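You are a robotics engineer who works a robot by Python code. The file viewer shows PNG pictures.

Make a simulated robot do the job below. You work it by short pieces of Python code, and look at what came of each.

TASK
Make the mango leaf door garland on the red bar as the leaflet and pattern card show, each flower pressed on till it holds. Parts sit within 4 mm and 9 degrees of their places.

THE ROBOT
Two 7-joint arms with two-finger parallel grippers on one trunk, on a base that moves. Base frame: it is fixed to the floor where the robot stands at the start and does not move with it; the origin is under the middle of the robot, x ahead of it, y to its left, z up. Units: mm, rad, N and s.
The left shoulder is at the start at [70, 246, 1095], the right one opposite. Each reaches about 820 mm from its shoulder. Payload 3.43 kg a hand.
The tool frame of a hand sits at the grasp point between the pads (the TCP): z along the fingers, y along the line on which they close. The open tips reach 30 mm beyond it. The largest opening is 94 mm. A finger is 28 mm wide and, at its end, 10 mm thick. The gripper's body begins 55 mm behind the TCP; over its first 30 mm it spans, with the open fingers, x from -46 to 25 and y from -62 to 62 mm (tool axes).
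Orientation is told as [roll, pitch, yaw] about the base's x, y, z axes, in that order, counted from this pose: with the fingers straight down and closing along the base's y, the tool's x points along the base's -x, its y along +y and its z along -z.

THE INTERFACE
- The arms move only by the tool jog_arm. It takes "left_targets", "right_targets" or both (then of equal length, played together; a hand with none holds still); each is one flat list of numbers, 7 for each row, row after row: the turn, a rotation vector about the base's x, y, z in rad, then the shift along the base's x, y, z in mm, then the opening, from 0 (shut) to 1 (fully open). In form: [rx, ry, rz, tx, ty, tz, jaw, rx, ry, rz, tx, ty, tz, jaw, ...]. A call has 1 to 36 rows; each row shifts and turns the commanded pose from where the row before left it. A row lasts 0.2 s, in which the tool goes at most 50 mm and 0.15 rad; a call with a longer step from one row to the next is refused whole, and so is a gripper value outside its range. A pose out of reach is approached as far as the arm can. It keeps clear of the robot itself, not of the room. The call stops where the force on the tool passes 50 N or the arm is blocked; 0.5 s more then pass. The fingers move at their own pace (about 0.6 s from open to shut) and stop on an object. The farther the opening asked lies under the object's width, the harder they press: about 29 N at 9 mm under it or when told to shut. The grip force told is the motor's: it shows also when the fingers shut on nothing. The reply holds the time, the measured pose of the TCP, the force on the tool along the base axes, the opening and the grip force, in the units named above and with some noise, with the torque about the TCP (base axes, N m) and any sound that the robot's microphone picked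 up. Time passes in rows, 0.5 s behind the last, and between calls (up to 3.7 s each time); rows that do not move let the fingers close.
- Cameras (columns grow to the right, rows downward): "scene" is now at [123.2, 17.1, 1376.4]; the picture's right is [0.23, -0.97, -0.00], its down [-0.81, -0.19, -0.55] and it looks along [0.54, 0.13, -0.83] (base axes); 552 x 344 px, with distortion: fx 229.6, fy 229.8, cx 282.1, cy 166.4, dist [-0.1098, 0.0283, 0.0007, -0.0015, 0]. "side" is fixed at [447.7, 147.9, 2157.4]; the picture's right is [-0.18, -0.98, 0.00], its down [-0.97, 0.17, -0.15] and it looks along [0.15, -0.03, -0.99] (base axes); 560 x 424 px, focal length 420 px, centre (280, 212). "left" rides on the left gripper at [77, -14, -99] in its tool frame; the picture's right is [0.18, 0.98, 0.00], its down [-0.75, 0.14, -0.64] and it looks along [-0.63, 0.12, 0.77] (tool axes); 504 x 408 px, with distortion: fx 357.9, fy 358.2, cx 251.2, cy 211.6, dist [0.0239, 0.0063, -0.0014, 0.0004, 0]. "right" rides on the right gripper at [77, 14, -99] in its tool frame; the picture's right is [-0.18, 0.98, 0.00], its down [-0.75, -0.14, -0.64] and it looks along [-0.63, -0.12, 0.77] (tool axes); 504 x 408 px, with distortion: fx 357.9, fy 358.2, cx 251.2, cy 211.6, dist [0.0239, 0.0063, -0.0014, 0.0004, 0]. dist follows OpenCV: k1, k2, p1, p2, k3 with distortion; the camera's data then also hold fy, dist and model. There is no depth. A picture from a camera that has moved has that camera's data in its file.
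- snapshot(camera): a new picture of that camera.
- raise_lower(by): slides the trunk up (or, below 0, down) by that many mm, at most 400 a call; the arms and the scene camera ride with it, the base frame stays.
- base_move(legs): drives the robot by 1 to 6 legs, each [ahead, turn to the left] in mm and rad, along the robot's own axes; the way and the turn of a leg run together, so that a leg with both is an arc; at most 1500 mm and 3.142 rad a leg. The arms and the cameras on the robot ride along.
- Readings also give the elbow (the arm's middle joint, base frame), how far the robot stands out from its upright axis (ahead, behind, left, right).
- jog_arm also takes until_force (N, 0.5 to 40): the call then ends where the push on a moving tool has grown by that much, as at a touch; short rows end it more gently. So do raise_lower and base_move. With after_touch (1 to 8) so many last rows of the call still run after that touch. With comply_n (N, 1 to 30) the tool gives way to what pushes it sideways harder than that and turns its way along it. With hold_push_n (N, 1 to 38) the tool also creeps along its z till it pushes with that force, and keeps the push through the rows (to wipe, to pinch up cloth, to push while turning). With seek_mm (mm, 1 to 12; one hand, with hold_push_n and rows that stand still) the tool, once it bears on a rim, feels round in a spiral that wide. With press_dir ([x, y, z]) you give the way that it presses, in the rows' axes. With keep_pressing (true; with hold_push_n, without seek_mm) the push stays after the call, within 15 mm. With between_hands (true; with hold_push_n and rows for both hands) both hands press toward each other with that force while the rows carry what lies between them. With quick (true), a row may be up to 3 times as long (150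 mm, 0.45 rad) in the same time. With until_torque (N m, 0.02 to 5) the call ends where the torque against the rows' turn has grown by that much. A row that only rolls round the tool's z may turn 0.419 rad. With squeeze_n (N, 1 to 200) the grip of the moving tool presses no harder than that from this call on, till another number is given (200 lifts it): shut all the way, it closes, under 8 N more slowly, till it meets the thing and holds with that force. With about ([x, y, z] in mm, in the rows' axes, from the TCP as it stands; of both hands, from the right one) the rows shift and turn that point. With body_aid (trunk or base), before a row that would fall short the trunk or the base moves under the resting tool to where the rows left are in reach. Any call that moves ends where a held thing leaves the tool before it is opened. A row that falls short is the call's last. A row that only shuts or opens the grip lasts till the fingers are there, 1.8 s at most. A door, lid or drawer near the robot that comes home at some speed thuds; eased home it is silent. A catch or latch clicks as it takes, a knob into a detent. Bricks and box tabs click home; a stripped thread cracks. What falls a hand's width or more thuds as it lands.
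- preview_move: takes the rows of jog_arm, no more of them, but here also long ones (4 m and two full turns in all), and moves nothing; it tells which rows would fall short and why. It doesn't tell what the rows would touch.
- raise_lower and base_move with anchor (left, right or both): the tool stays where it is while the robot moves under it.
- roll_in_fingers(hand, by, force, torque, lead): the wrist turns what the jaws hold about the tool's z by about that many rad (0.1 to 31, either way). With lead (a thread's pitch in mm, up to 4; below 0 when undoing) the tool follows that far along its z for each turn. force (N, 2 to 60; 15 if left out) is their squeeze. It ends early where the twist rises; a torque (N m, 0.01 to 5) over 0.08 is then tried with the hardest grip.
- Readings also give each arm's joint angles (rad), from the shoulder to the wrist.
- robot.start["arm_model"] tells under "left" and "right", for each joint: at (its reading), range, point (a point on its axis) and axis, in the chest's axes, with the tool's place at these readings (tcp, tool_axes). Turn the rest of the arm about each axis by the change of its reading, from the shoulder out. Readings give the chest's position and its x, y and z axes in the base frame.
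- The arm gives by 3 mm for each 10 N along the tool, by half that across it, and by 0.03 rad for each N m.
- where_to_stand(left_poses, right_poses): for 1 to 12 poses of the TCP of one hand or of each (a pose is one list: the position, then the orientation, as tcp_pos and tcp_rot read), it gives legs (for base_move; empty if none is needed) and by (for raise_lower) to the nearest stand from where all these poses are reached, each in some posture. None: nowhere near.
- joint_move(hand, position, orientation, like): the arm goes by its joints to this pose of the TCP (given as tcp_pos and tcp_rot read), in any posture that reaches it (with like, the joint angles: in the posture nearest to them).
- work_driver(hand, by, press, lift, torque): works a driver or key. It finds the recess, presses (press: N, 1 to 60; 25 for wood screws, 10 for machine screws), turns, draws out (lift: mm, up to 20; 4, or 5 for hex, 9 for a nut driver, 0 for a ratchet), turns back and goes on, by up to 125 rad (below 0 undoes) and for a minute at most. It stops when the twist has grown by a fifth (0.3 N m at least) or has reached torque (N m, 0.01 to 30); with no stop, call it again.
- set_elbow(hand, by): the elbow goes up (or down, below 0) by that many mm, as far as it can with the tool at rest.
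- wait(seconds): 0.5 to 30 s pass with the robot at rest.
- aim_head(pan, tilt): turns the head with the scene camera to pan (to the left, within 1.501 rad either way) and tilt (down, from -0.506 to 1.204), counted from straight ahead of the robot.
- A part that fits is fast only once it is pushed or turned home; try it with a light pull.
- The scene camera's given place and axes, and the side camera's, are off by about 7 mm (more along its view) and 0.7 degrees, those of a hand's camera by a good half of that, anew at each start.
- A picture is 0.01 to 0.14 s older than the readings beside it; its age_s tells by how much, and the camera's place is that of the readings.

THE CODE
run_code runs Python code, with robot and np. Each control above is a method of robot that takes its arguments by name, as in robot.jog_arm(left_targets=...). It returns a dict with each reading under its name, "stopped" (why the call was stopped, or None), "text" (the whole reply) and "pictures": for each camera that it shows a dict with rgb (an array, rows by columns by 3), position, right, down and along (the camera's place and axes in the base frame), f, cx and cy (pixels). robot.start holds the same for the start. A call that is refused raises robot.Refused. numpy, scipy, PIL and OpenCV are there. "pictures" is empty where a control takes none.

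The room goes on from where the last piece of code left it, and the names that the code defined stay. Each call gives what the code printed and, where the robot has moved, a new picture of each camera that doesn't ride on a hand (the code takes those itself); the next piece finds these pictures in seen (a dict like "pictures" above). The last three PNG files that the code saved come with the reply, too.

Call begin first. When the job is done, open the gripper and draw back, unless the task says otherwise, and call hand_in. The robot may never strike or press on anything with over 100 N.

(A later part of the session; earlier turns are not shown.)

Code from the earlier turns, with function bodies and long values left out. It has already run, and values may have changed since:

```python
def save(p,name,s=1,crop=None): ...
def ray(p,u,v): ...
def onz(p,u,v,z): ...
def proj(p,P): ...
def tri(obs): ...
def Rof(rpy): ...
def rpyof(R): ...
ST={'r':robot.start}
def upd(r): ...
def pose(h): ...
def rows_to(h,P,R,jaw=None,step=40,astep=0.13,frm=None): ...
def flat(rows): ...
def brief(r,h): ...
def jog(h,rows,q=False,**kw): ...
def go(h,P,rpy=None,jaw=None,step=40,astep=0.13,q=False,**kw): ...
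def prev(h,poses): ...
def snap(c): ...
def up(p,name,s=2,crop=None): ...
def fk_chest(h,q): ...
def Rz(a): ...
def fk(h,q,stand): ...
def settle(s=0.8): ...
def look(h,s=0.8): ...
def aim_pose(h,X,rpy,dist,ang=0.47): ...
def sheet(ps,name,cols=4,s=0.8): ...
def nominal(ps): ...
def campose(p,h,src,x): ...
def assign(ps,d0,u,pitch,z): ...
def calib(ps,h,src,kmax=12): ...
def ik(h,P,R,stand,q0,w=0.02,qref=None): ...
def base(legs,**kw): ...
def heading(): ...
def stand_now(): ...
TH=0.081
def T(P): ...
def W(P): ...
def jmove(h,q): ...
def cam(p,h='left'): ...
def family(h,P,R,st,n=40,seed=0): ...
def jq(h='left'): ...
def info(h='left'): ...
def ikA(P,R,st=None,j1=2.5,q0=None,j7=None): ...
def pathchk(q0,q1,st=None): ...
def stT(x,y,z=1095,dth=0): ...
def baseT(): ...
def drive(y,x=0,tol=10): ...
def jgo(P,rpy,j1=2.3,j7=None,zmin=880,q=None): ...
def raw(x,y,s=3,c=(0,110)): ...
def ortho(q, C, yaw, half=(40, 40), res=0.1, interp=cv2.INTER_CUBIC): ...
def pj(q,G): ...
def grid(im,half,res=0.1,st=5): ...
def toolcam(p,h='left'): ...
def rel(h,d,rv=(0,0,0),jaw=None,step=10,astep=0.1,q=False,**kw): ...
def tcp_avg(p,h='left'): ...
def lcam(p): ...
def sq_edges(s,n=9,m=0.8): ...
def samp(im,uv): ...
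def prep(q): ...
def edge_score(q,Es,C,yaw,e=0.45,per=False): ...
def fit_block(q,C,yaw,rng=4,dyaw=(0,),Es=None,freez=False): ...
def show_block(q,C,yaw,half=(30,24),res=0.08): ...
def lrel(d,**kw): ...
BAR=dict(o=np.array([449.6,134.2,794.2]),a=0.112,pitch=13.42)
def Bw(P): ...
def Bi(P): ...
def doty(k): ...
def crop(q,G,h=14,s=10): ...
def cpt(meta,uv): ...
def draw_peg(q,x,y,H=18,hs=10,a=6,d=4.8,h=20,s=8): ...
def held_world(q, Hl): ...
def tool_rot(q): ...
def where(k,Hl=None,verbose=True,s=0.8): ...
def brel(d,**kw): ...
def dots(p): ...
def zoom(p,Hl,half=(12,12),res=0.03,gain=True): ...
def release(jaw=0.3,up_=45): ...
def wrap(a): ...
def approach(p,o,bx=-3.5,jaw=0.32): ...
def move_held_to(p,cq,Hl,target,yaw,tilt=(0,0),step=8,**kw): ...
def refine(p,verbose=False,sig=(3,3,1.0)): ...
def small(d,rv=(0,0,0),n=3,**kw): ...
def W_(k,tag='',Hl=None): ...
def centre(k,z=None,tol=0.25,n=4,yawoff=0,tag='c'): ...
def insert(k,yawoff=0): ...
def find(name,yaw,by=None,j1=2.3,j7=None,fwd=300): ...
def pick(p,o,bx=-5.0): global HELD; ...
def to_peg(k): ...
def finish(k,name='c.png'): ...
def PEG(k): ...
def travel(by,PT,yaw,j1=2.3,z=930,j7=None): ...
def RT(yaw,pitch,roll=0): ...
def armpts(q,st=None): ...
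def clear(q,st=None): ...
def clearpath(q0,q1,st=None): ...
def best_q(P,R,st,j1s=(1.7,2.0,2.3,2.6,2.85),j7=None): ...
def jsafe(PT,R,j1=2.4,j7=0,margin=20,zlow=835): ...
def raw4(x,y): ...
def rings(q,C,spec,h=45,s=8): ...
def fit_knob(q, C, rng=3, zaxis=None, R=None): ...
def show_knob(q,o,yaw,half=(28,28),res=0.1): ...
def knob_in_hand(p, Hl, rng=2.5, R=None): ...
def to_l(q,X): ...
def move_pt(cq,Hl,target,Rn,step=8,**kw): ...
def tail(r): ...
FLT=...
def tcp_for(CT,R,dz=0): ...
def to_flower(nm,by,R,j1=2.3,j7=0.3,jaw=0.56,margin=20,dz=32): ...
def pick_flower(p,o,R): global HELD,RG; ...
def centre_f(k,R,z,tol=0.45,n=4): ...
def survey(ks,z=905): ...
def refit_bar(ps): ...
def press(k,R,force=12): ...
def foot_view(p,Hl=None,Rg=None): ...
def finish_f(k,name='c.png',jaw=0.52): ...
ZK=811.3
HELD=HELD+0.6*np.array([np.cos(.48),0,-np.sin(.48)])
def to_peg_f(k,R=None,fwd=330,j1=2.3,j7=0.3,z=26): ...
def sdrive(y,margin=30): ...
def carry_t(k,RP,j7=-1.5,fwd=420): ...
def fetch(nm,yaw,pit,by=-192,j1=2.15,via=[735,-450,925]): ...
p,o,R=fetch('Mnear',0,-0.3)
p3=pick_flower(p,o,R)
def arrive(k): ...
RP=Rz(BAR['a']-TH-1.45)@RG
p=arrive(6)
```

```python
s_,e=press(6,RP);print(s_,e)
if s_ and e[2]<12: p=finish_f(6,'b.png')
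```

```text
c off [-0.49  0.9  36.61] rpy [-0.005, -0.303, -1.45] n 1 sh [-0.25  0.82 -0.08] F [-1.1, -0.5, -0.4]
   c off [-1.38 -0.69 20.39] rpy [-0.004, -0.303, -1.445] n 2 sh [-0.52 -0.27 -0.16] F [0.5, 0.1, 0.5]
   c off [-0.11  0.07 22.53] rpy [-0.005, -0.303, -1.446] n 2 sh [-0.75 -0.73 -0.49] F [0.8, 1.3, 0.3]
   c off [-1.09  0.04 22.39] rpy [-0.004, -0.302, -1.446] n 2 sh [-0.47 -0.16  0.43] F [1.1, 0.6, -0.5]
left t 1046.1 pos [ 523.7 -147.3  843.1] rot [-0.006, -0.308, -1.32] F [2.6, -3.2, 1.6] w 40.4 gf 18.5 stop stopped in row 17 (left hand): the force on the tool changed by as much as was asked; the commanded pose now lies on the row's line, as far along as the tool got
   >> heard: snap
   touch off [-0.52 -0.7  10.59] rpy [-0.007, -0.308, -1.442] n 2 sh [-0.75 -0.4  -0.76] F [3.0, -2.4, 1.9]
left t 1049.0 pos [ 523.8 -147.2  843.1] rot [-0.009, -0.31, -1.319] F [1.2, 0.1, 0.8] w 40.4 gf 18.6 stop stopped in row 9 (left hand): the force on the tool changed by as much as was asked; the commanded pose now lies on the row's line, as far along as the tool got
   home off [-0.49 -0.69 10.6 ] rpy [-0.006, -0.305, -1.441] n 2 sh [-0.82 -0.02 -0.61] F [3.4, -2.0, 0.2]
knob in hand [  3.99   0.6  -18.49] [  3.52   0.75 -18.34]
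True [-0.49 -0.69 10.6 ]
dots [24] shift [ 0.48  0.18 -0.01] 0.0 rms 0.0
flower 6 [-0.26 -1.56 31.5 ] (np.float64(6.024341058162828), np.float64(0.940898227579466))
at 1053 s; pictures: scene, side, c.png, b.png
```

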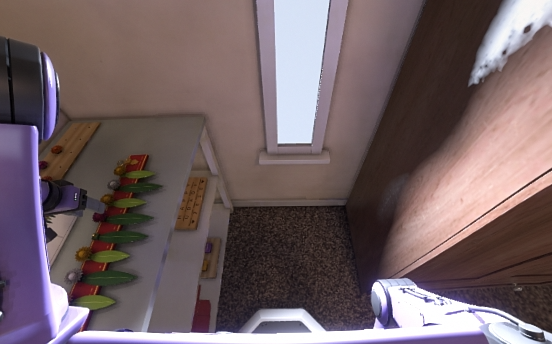

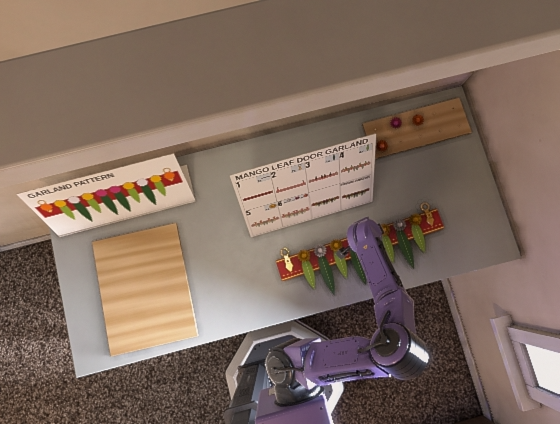

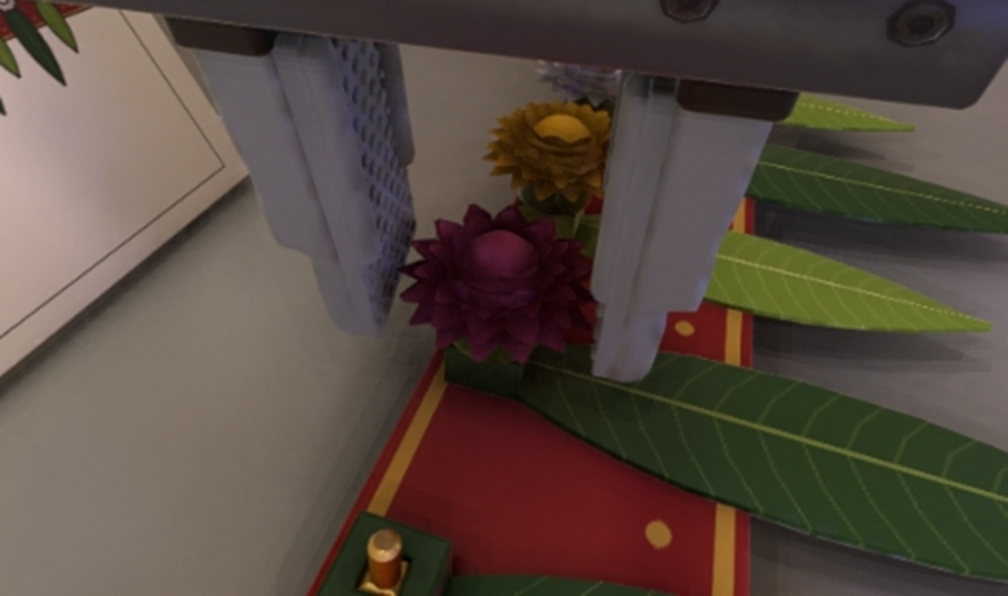

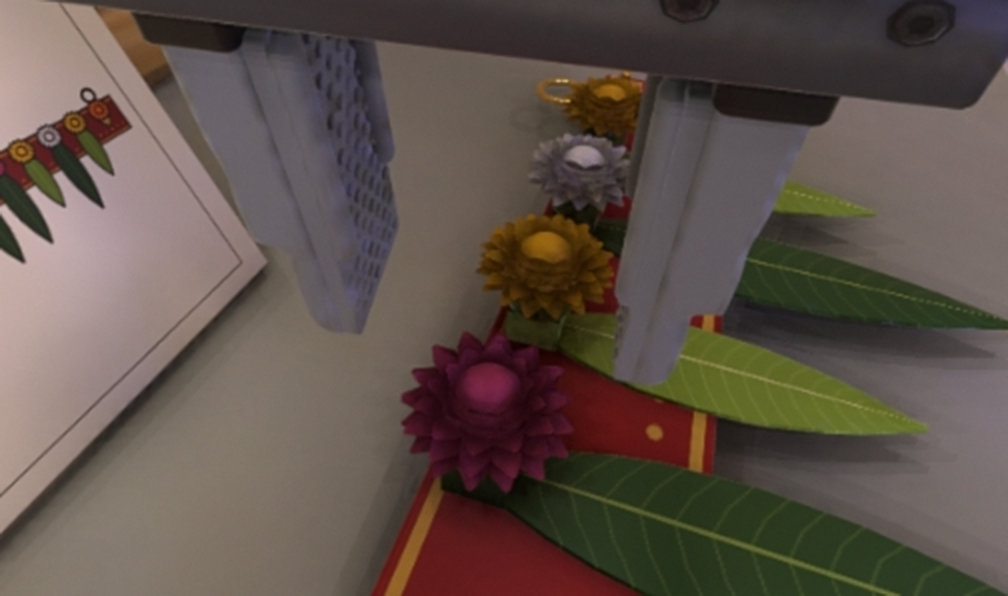

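```python
p,o,R=fetch('Mfar',0,-0.3,via=[760,-420,925])
```

```text
jm {'wall': 450, 'back': 355, 'leaf': 109, 'low': 883} stop None F [0.5, 0.3, -0.1]
   q [ 2.44 -0.26 -1.02  2.22  1.33 -0.98 -0.57] elbow T [ 198.05  -54.4  1302.  ] tcp T [ 499.57 -122.02  935.8 ]
drive clear {'wall': 86, 'back': 361, 'leaf': 125, 'low': 904}
drive -> [3.314, -190.292, -0.003] stop None
jm {'wall': 83, 'back': 144, 'leaf': 110, 'low': 892} stop None F [0.3, 0.2, -0.1]
   q [ 2.24  0.45 -1.33  1.58  1.23 -0.94 -0.01] elbow T [ 399.92 -460.87 1245.3 ] tcp T [ 760.18 -419.08  925.8 ]
jm {'wall': 145, 'back': 62, 'leaf': 102, 'low': 830} stop None F [0.0, 0.3, 0.2]
   q [ 2.13  0.82 -1.2   1.14  1.1  -0.93  0.11] elbow T [ 477.75 -416.72 1180.4 ] tcp T [ 841.66 -404.13  863.3 ]
Mfar [ 850.19 -402.03  811.3 ] (np.float64(6.371038340491801), np.float64(0.9073551954109059))
at 1063 s; pictures: scene, side, a.png, b.png
```

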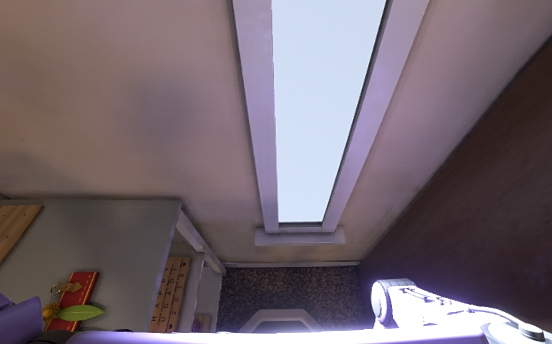

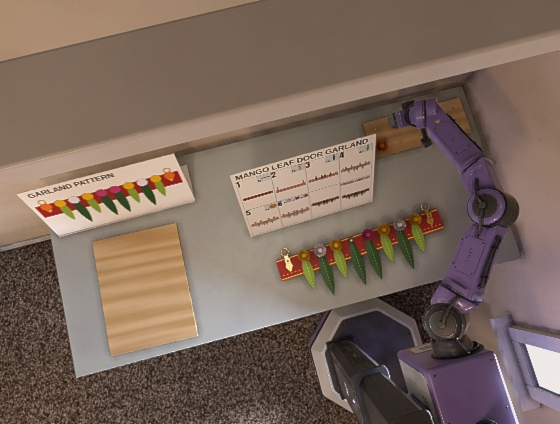

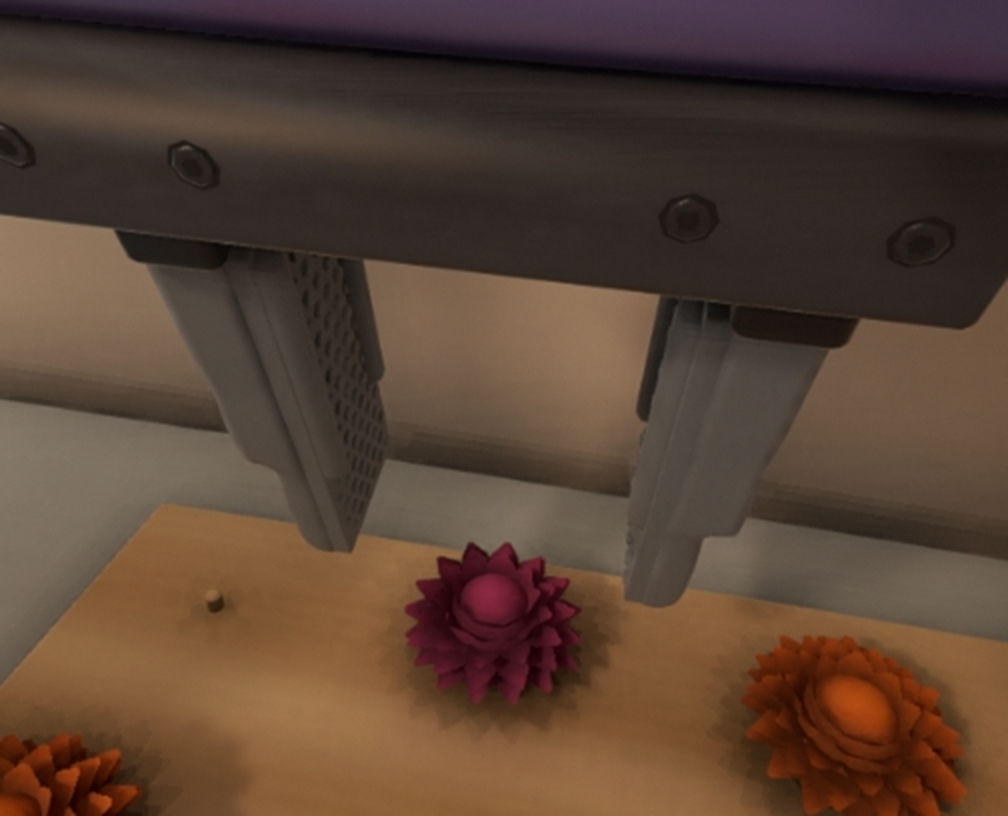

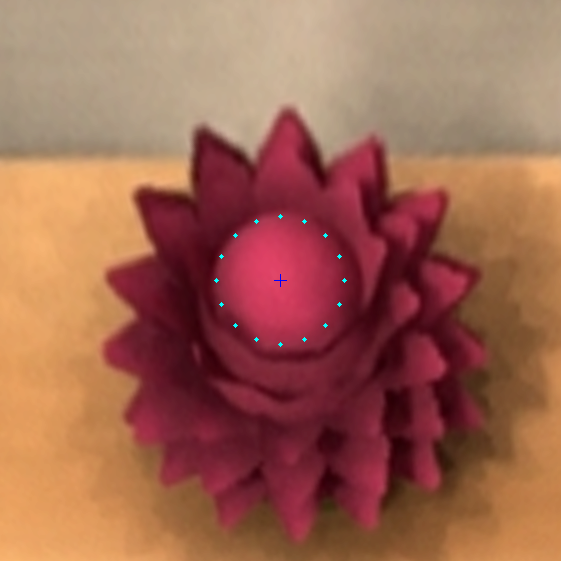

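```python
o_=fit_knob(cam(p),W(FLT['Ofar']+[ZK]),6);print('Ofar',T(o_[0]),o_[1:])
p3=pick_flower(p,o,R)
save(foot_view(p3),'c.png');print(HELD)
```

```text
Ofar [ 839.45 -477.49  811.3 ] (np.float64(6.475543353130837), np.float64(0.9400483053224997))
near [ 850.13 -402.51  811.3 ] (np.float64(6.449771511832407), np.float64(0.9018369825381641))
down [ 849.13 -402.95  811.3 ] [ -0.38   0.29 -22.6 ] 827.0045065436143
grip w 40.4 F [1.7, 0.0, 0.3] foot [ -4.53   0.73 -37.11] knob [  1.86   0.78 -16.58] (np.float64(6.346324369443614), np.float64(0.8717455349280908))
lifted knob [  1.83   0.78 -16.57] w 40.4
[ -4.53   1.05 -37.11]
at 1074 s; pictures: scene, side, b.png, c.png
```

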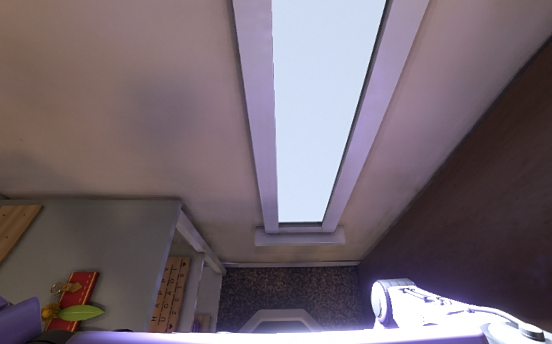

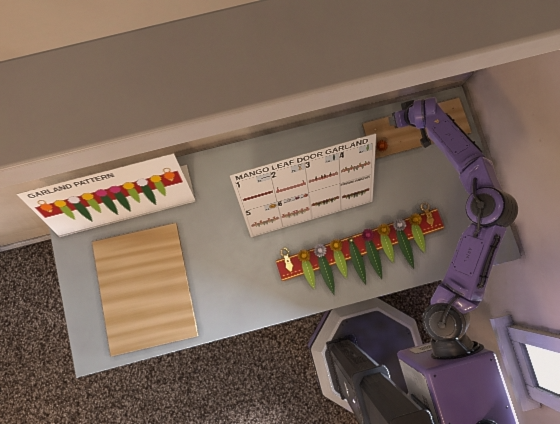

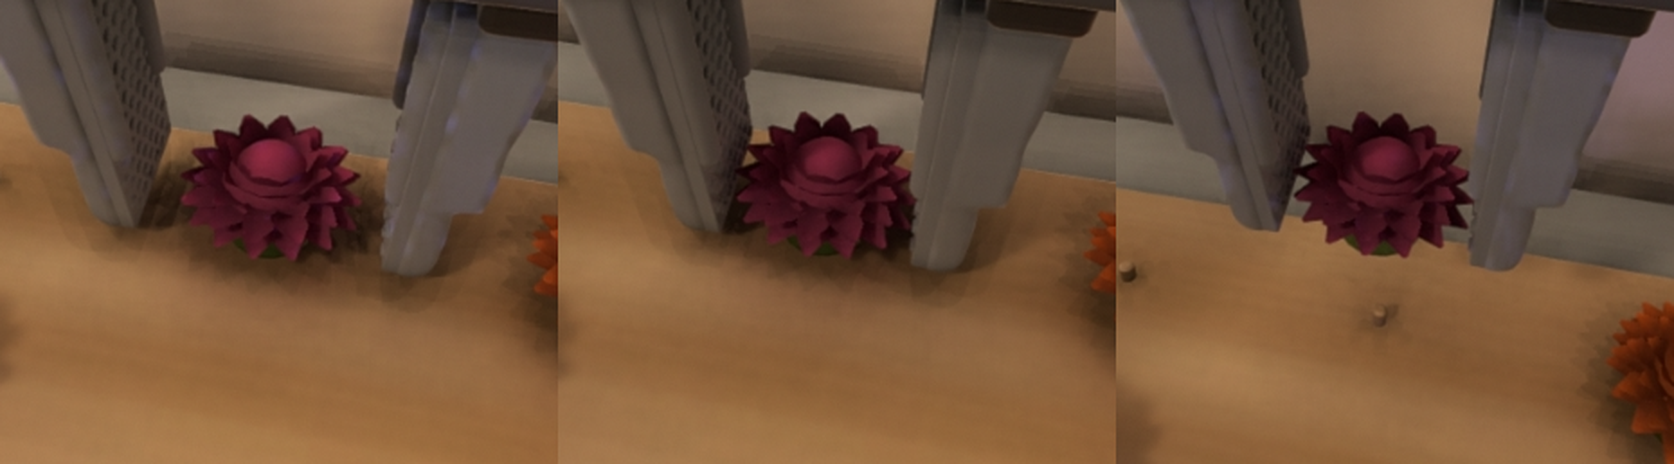

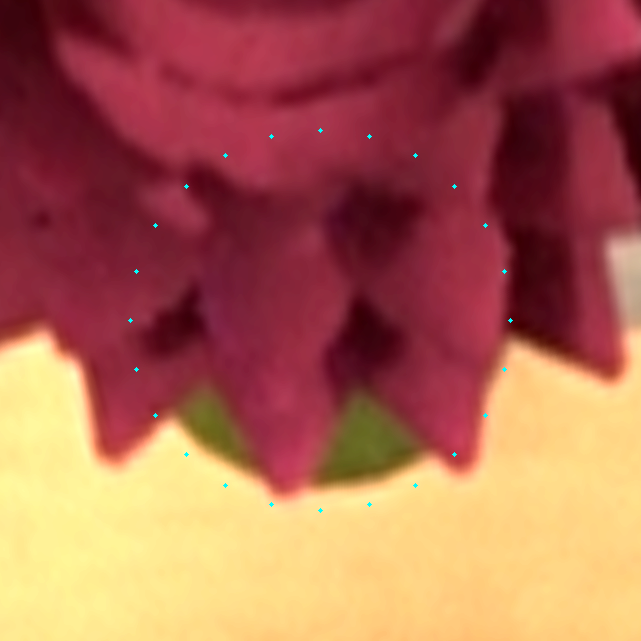

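```python
HELD[0]+=0.9
rel('left',W([-40,-15,0])+[0,0,45],step=10,q=True)
RP=Rz(BAR['a']-TH-1.45)@RG
carry_t(5,RP,j7=-1.45,fwd=410)
p=arrive(5)
```

```text
jm {'wall': 163, 'back': 101, 'leaf': 110, 'low': 874} stop None F [-0.2, 0.6, -0.9]
   q [ 2.66  0.27 -1.23  2.01  1.2  -0.92 -1.5 ] elbow T [ 357.89 -391.54 1331.4 ] tcp T [ 619.95 -454.55  930.7 ]
drive clear {'wall': 184, 'back': 246, 'leaf': 86, 'low': 898}
drive -> [3.693, -111.464, -0.002] stop None
jm {'wall': 116, 'back': 246, 'leaf': 88, 'low': 882} stop None F [-0.2, -0.5, -0.5]
   q [ 2.45 -0.08 -0.88  2.04  1.44 -0.87 -1.22] elbow T [ 250.15 -384.   1305.8 ] tcp T [ 508.27 -521.53  915.  ]
drive clear {'wall': 116, 'back': 357, 'leaf': 130, 'low': 882}
drive -> [4.904, 265.574, -0.004] stop None
jm {'wall': 493, 'back': 357, 'leaf': 108, 'low': 834} stop None F [0.4, 0.7, -0.2]
   q [ 2.31 -0.06 -0.87  2.07  1.67 -0.86 -1.41] elbow T [ 251.38  -31.44 1274.4 ] tcp T [ 506.48 -135.72  867.4 ]
   arr off [-0.85  0.81 36.45] rpy [0.003, -0.304, -1.45] n 1 sh [-0.22  0.08 -0.01] F [-0.7, -0.5, 0.1]
[  2.11   0.27 -16.65] [  1.86   0.78 -16.58]
at 1086 s; pictures: scene, side, a.png, b.png
```

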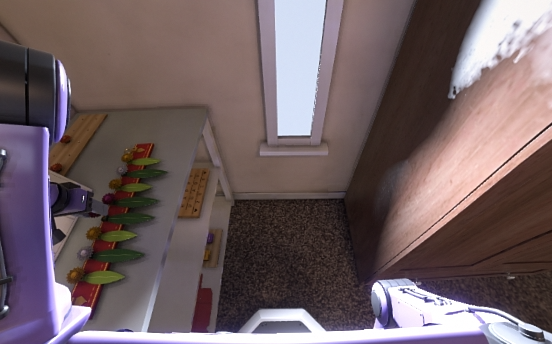

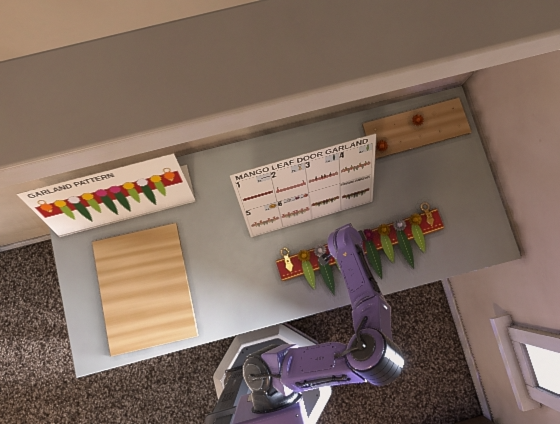

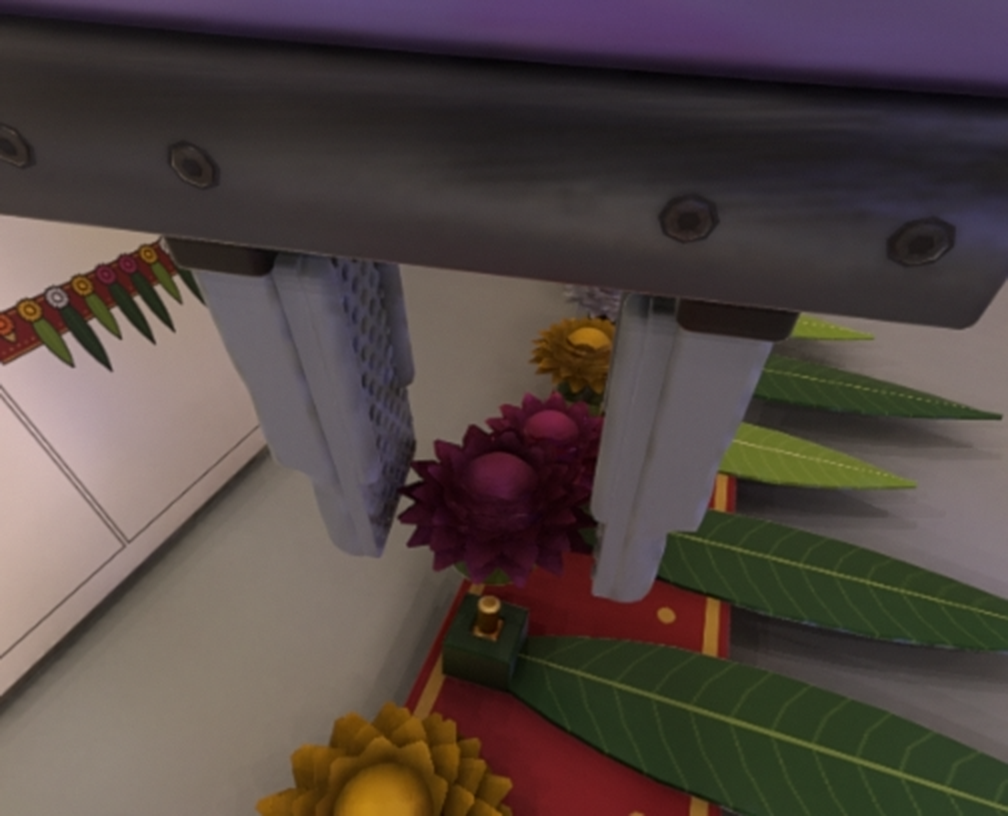

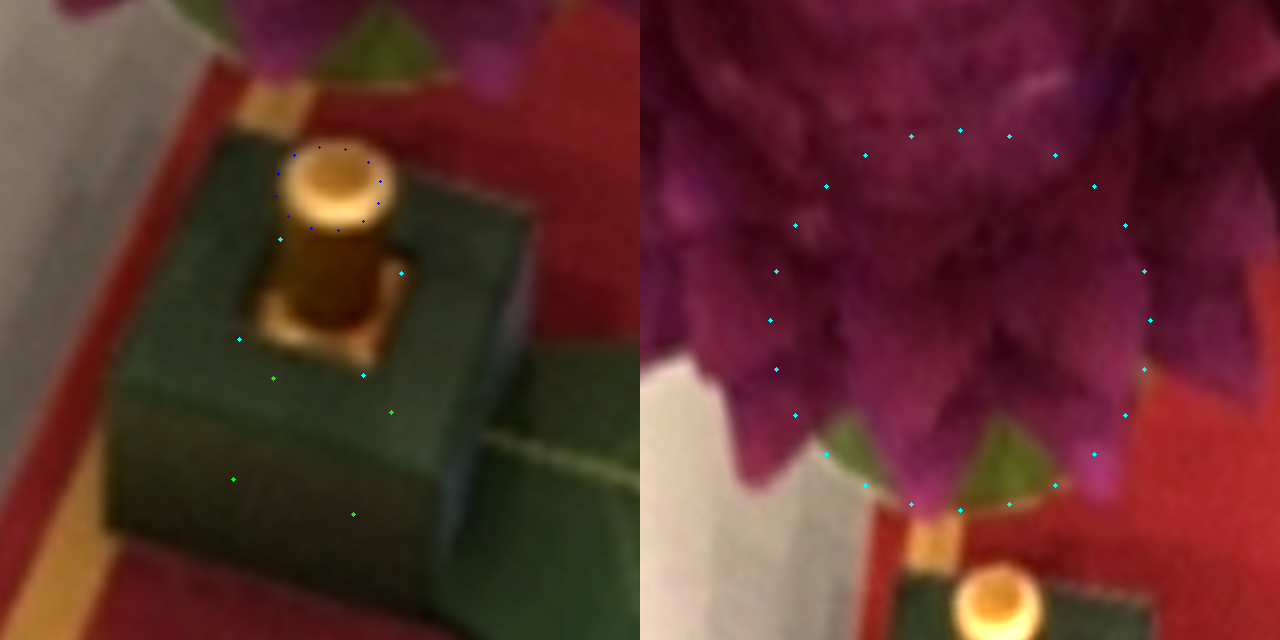

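```python
s_,e=press(5,RP);print(s_,e)
if s_ and e[2]<12: p=finish_f(5,'b.png')
```

```text
c off [-0.8   0.74 36.45] rpy [0.003, -0.304, -1.45] n 1 sh [-0.26  0.08 -0.01] F [-0.3, 0.3, 0.5]
   c off [-0.51  0.38 21.49] rpy [0.003, -0.304, -1.446] n 2 sh [ 0.07 -0.03 -0.37] F [-0.5, 0.3, -1.0]
left t 1092.0 pos [516.4 -95.6 841.8] rot [0.0, -0.304, -1.321] F [1.9, 0.9, 0.2] w 40.4 gf 18.8 stop stopped in row 17 (left hand): the force on the tool changed by as much as was asked; the commanded pose now lies on the row's line, as far along as the tool got
   >> heard: snap
   touch off [-0.66  0.02 11.47] rpy [0.001, -0.304, -1.444] n 2 sh [-0.68  0.03 -0.1 ] F [2.8, 0.7, 0.8]
left t 1094.8 pos [516.5 -95.4 841.8] rot [-0.004, -0.309, -1.322] F [-1.3, -0.2, 2.7] w 40.4 gf 19.0 stop stopped in row 8 (left hand): the force on the tool changed by as much as was asked; the commanded pose now lies on the row's line, as far along as the tool got
   home off [-0.54  0.01 11.29] rpy [-0.004, -0.304, -1.443] n 2 sh [-0.68  0.03 -0.14] F [0.0, -1.1, 3.2]
knob in hand [  2.13   0.27 -16.66] [  1.86   0.78 -16.58]
True [-0.54  0.01 11.29]
dots [20] shift [ 0.25 -0.24  0.01] 0.0 rms 0.0
flower 5 [ 0.13 -1.66 31.5 ] (np.float64(6.096646473263291), np.float64(0.9356294377062466))
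at 1099 s; pictures: scene, side, c.png, b.png
```

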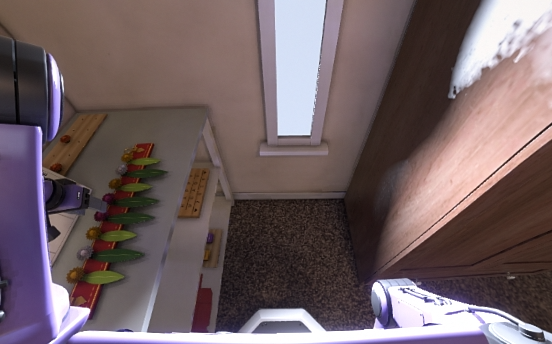

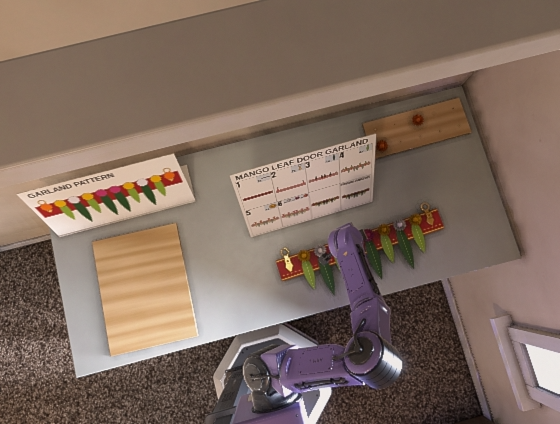

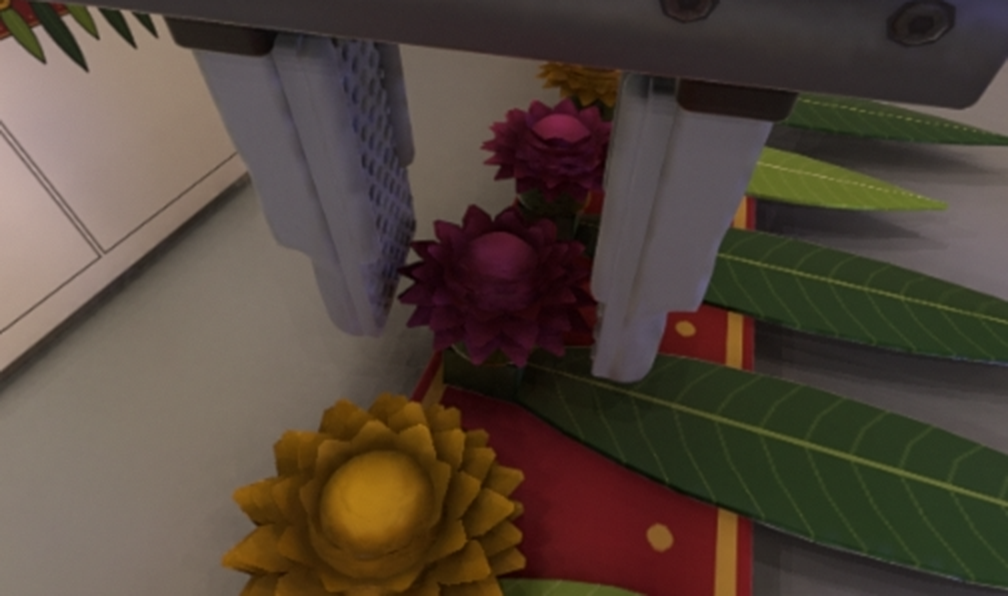

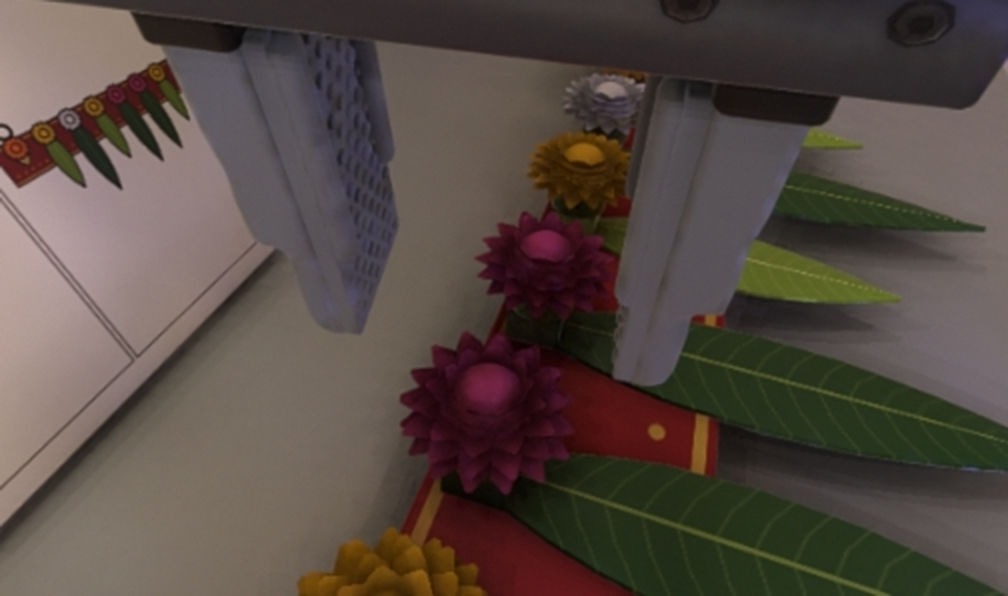

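```python
FLT['Ofar']=[839.5,-477.5]
p,o,R=fetch('Ofar',0,-0.3,via=[750,-460,925])
```

```text
jm {'wall': 502, 'back': 356, 'leaf': 111, 'low': 884} stop None F [0.5, 0.9, 0.3]
   q [ 2.45 -0.25 -1.02  2.23  1.31 -0.97 -0.57] elbow T [ 200.71   -1.85 1305.4 ] tcp T [500.25 -64.19 936.1 ]
drive clear {'wall': 86, 'back': 359, 'leaf': 124, 'low': 905}
drive -> [1.658, -184.74, -0.004] stop None
jm {'wall': 81, 'back': 154, 'leaf': 150, 'low': 892} stop None F [0.0, 0.8, 0.1]
   q [ 2.19  0.39 -1.27  1.54  1.21 -0.96  0.12] elbow T [ 386.25 -468.59 1237.  ] tcp T [ 749.83 -458.87  925.1 ]
jm {'wall': 133, 'back': 72, 'leaf': 149, 'low': 830} stop None F [0.6, -0.5, 0.5]
   q [ 2.12  0.81 -1.    1.01  0.8  -0.93  0.41] elbow T [ 475.12 -420.72 1179.6 ] tcp T [ 831.31 -479.74  863.3 ]
Ofar [ 838.76 -477.67  811.3 ] (np.float64(6.512056018129382), np.float64(0.937983752629312))
at 1109 s; pictures: scene, side, a.png, b.png
```

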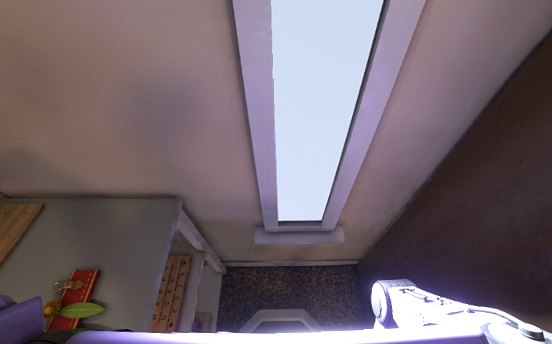

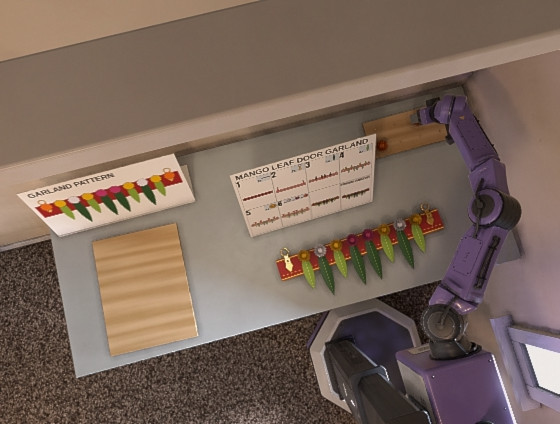

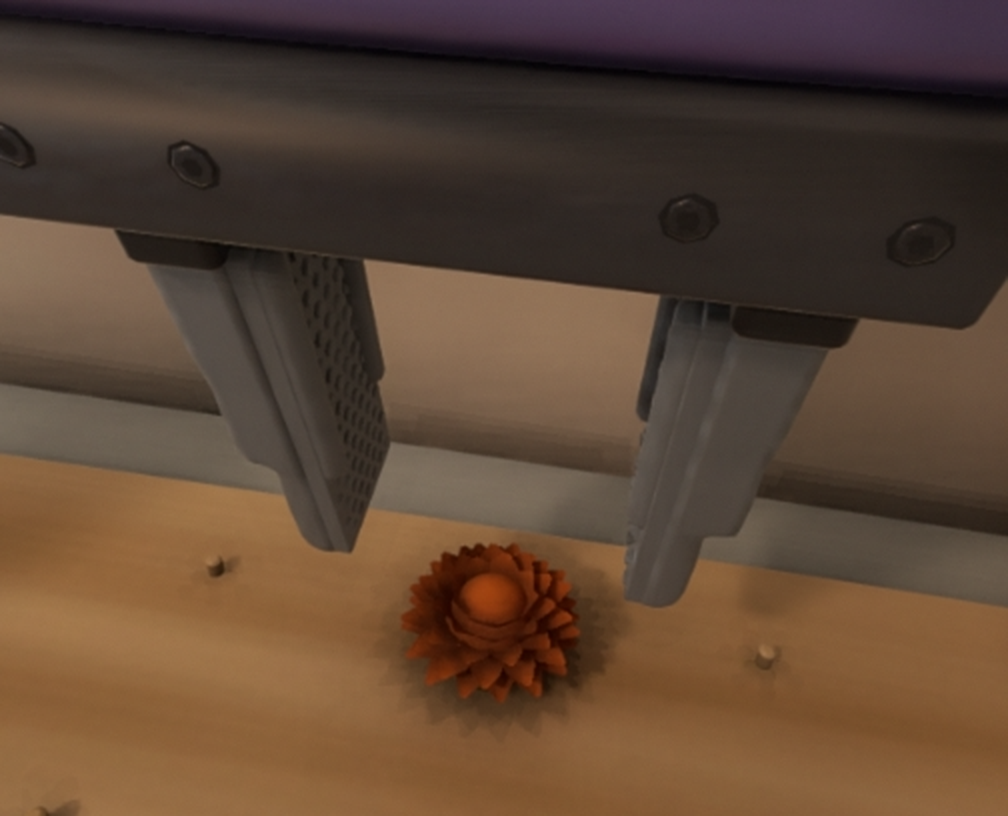

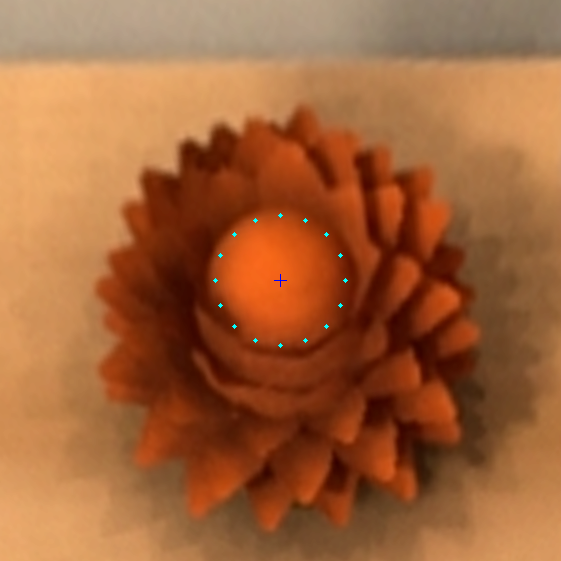

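```python
p3=pick_flower(p,o,R)
save(foot_view(p3),'c.png');print(HELD)
```

```text
near [ 838.55 -478.45  811.3 ] (np.float64(6.465934476065748), np.float64(0.9338842565476643))
down [ 838.84 -477.82  811.3 ] [ -0.26   0.62 -24.78] 829.0808593396824
grip w 40.1 F [0.0, -0.3, 0.0] foot [ -4.06   0.79 -39.92] knob [  2.15   0.9  -19.34] (np.float64(6.53335208335628), np.float64(0.9057158572452036))
lifted knob [  2.16   0.83 -19.34] w 40.1
[ -4.06   1.05 -39.92]
at 1120 s; pictures: scene, side, b.png, c.png
```

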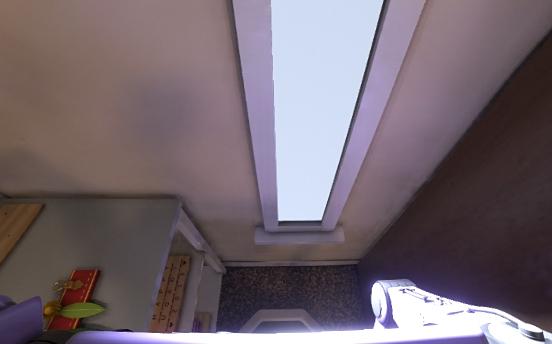

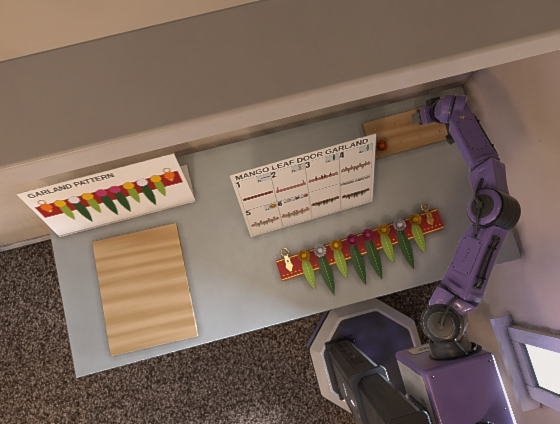

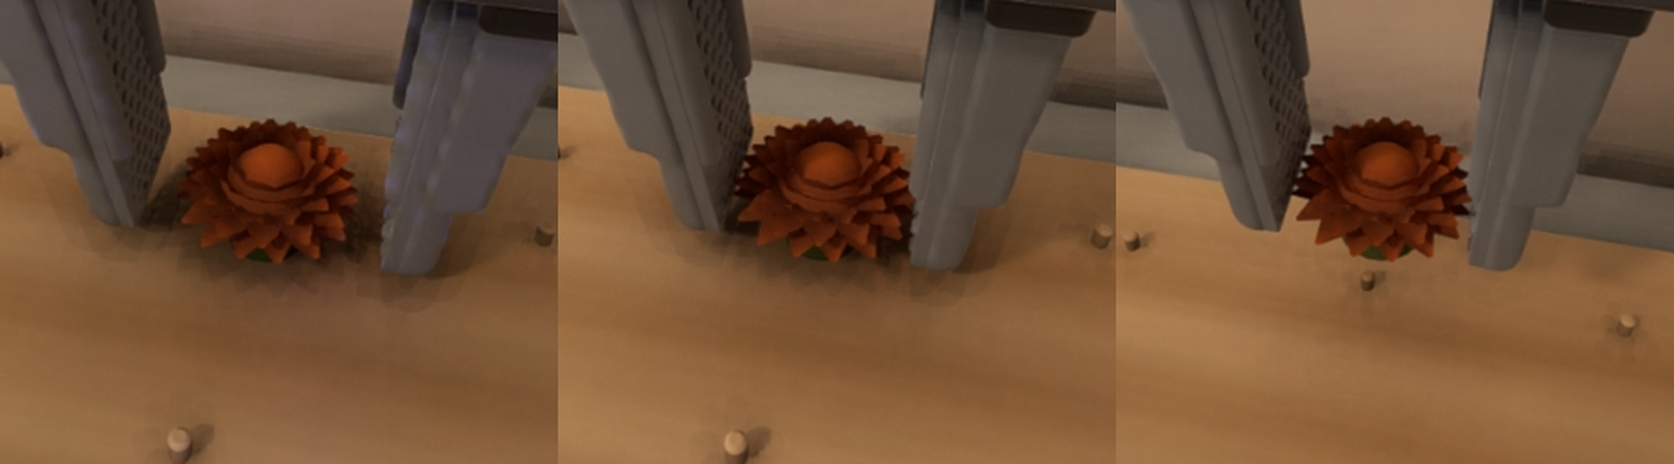

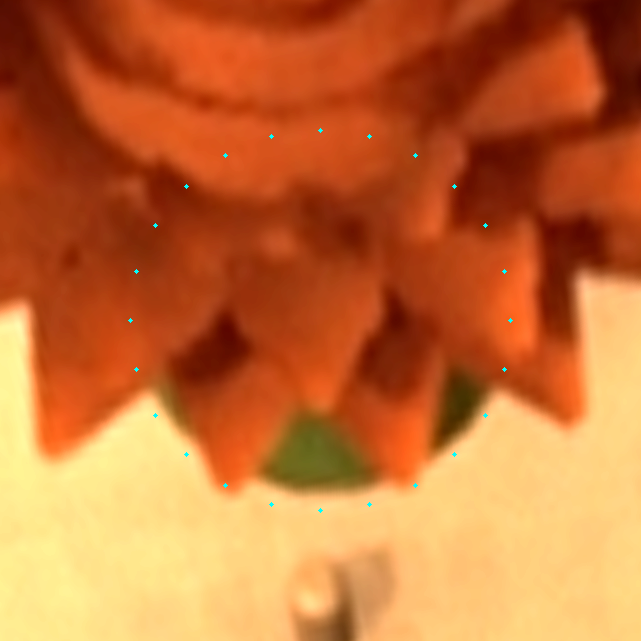

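```python
HELD[0]+=0.8
rel('left',W([-40,0,0])+[0,0,45],step=10,q=True)
RP=Rz(BAR['a']-TH-1.45)@RG
carry_t(10,RP,j7=-1.45,fwd=410)
p=arrive(10)
```

```text
jm {'wall': 130, 'back': 112, 'leaf': 138, 'low': 876} stop None F [-0.1, 0.5, 0.2]
   q [ 2.67  0.28 -1.23  2.    1.18 -0.92 -1.49] elbow T [ 357.1  -391.48 1330.2 ] tcp T [ 619.27 -449.38  929.7 ]
drive clear {'wall': 190, 'back': 244, 'leaf': 85, 'low': 897}
drive -> [2.961, -110.602, -0.005] stop None
jm {'wall': 116, 'back': 247, 'leaf': 90, 'low': 882} stop None F [-1.2, -0.1, -1.1]
   q [ 2.46 -0.02 -0.89  2.01  1.37 -0.85 -1.2 ] elbow T [ 265.2 -379.1 1307.2] tcp T [ 522.18 -520.66  915.3 ]
drive clear {'wall': 119, 'back': 342, 'leaf': 163, 'low': 882}
drive -> [4.17, -4.251, -0.006] stop None
jm {'wall': 223, 'back': 344, 'leaf': 147, 'low': 836} stop None F [0.2, -0.3, -1.1]
   q [ 2.31 -0.02 -0.89  2.03  1.62 -0.87 -1.38] elbow T [ 264.03 -305.67 1277.8 ] tcp T [ 519.03 -405.02  868.  ]
   arr off [-0.83  0.18 35.7 ] rpy [0.004, -0.293, -1.446] n 4 sh [-0.92  0.37  0.61] F [-0.3, -0.3, 0.6]
[  3.81   0.75 -19.84] [  2.15   0.9  -19.34]
at 1132 s; pictures: scene, side, a.png, b.png
```

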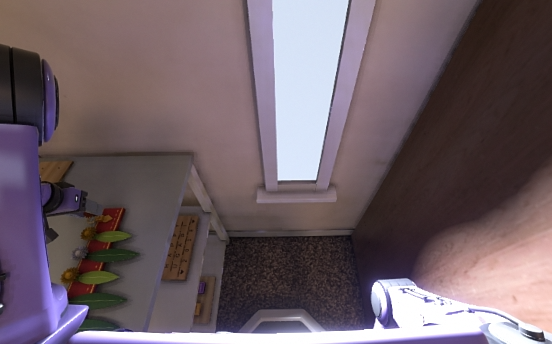

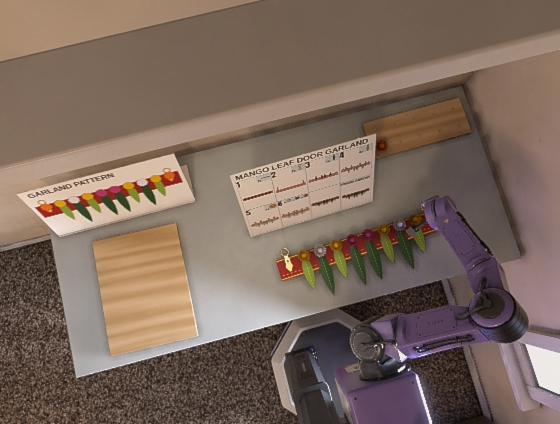

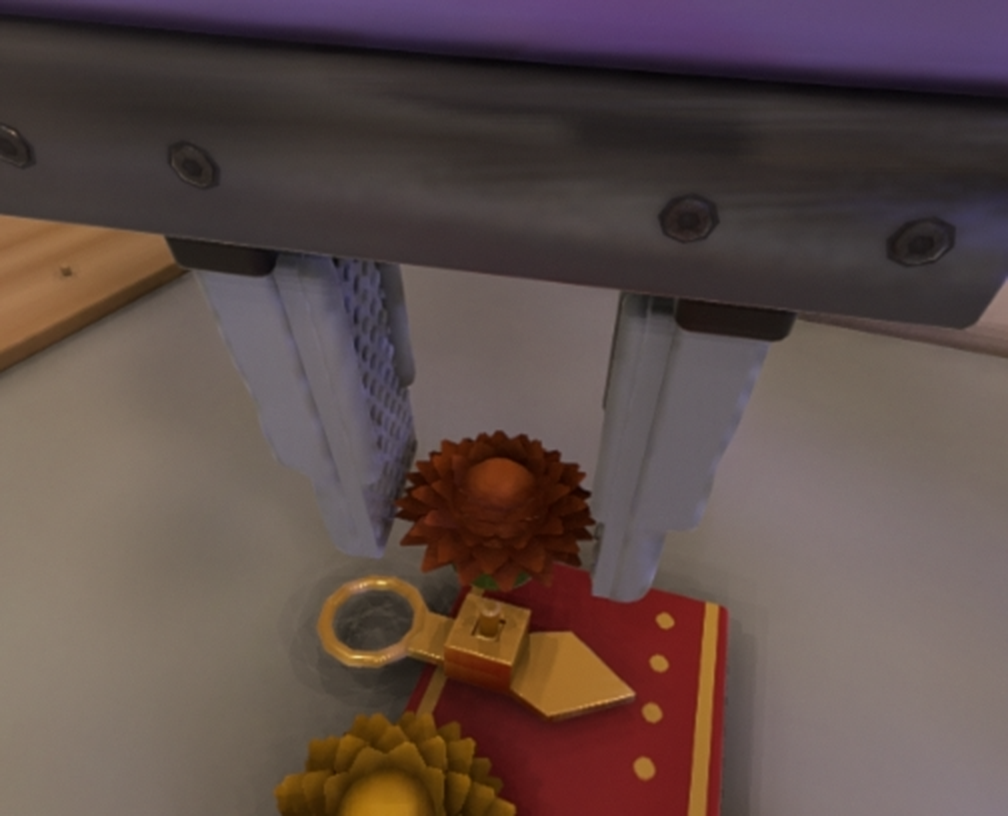

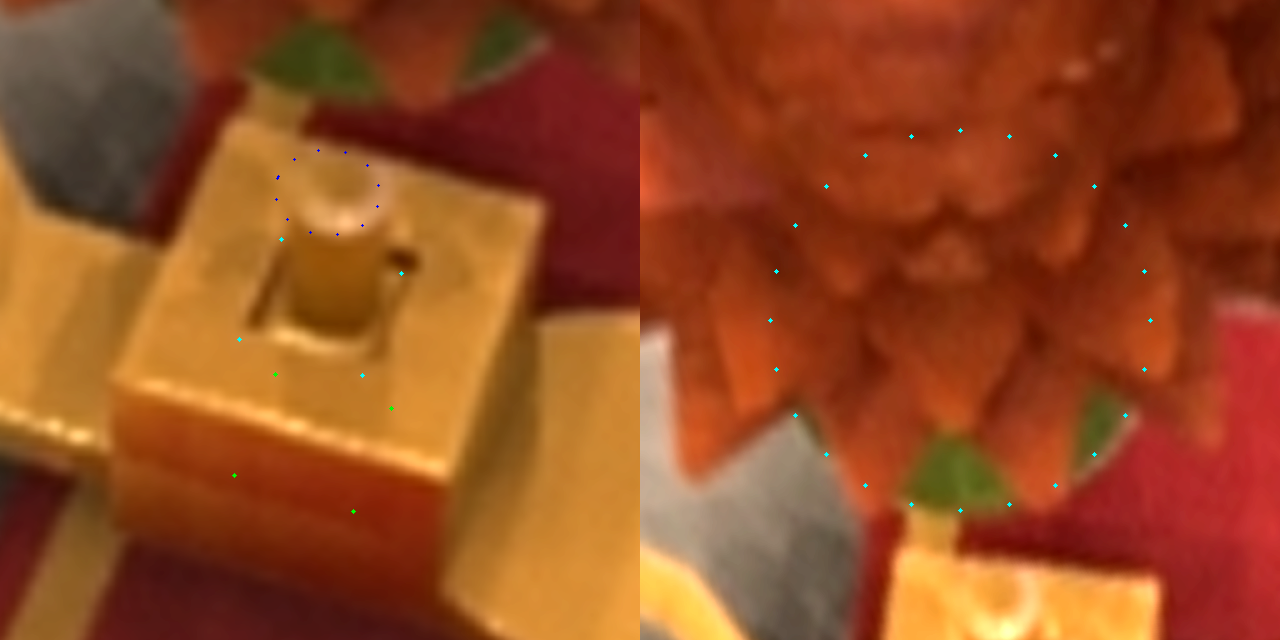

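```python
s_,e=press(10,RP);print(s_,e)
if s_ and e[2]<12: p=finish_f(10,'b.png')
```

```text
c off [-0.81  0.18 35.75] rpy [0.004, -0.293, -1.446] n 4 sh [-1.    0.43  0.56] F [-0.1, -0.1, 0.5]
   c off [-1.69  0.68 22.94] rpy [0.004, -0.292, -1.445] n 5 sh [-0.93  0.34  0.54] F [0.8, 0.1, -0.7]
   c off [-0.59 -0.65 22.61] rpy [0.004, -0.293, -1.446] n 4 sh [-1.19  0.66 -0.52] F [0.0, 1.0, -0.7]
   c off [ 0.51  0.14 22.38] rpy [0.005, -0.292, -1.447] n 4 sh [-1.16  0.03  0.29] F [0.1, 0.2, 0.3]
left t 1139.1 pos [ 550.7 -362.7  849.2] rot [0.004, -0.293, -1.322] F [0.4, -0.3, -1.3] w 40.1 gf 19.3 stop stopped in row 12 (left hand): the force on the tool changed by as much as was asked; the commanded pose now lies on the row's line, as far along as the tool got
   touch off [-0.34  0.07 16.41] rpy [0.004, -0.294, -1.445] n 5 sh [-1.08  0.28  0.31] F [-0.2, -0.7, -0.1]
left t 1141.8 pos [ 551.6 -363.2  844.6] rot [-0.008, -0.308, -1.317] F [-2.4, 0.4, 4.2] w 40.1 gf 18.3 stop stopped in row 5 (left hand): it sank and bears again, or is held from two sides; the commanded pose is now the measured one
   >> heard: snap
['heard: snap', 'stops so far: 1', 'stopped in row 5 (left hand): it sank and bears again, or is held from two sides; the commanded pose is now the measured one'] ['the left tool went since the first touch: [0.4, -0.2, 0.2]']
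   seek off [-0.27 -0.63 10.61] rpy [-0.007, -0.308, -1.439] n 5 sh [-1.52  0.09 -0.44] F [-1.5, 0.5, 3.2]
left t 1144.9 pos [ 551.6 -363.3  844.5] rot [-0.007, -0.305, -1.319] F [-3.4, 1.5, 2.4] w 40.1 gf 19.1 stop stopped in row 9 (left hand): the force on the tool changed by as much as was asked; the commanded pose now lies on the row's line, as far along as the tool got
   home off [-0.26 -0.58 10.65] rpy [-0.007, -0.306, -1.439] n 5 sh [-1.64  0.1  -0.31] F [-2.8, 1.1, 3.5]
knob in hand [  2.78   0.96 -19.54] [  2.15   0.9  -19.34]
True [-0.26 -0.58 10.65]
dots [38, 39, 40] shift [-0.39 -0.43 -0.21] 0.0014 rms 0.1
flower 10 [ 0.02 -1.47 31.5 ] (np.float64(6.020703828540155), np.float64(0.9549091012093218))
at 1149 s; pictures: scene, side, c.png, b.png
```

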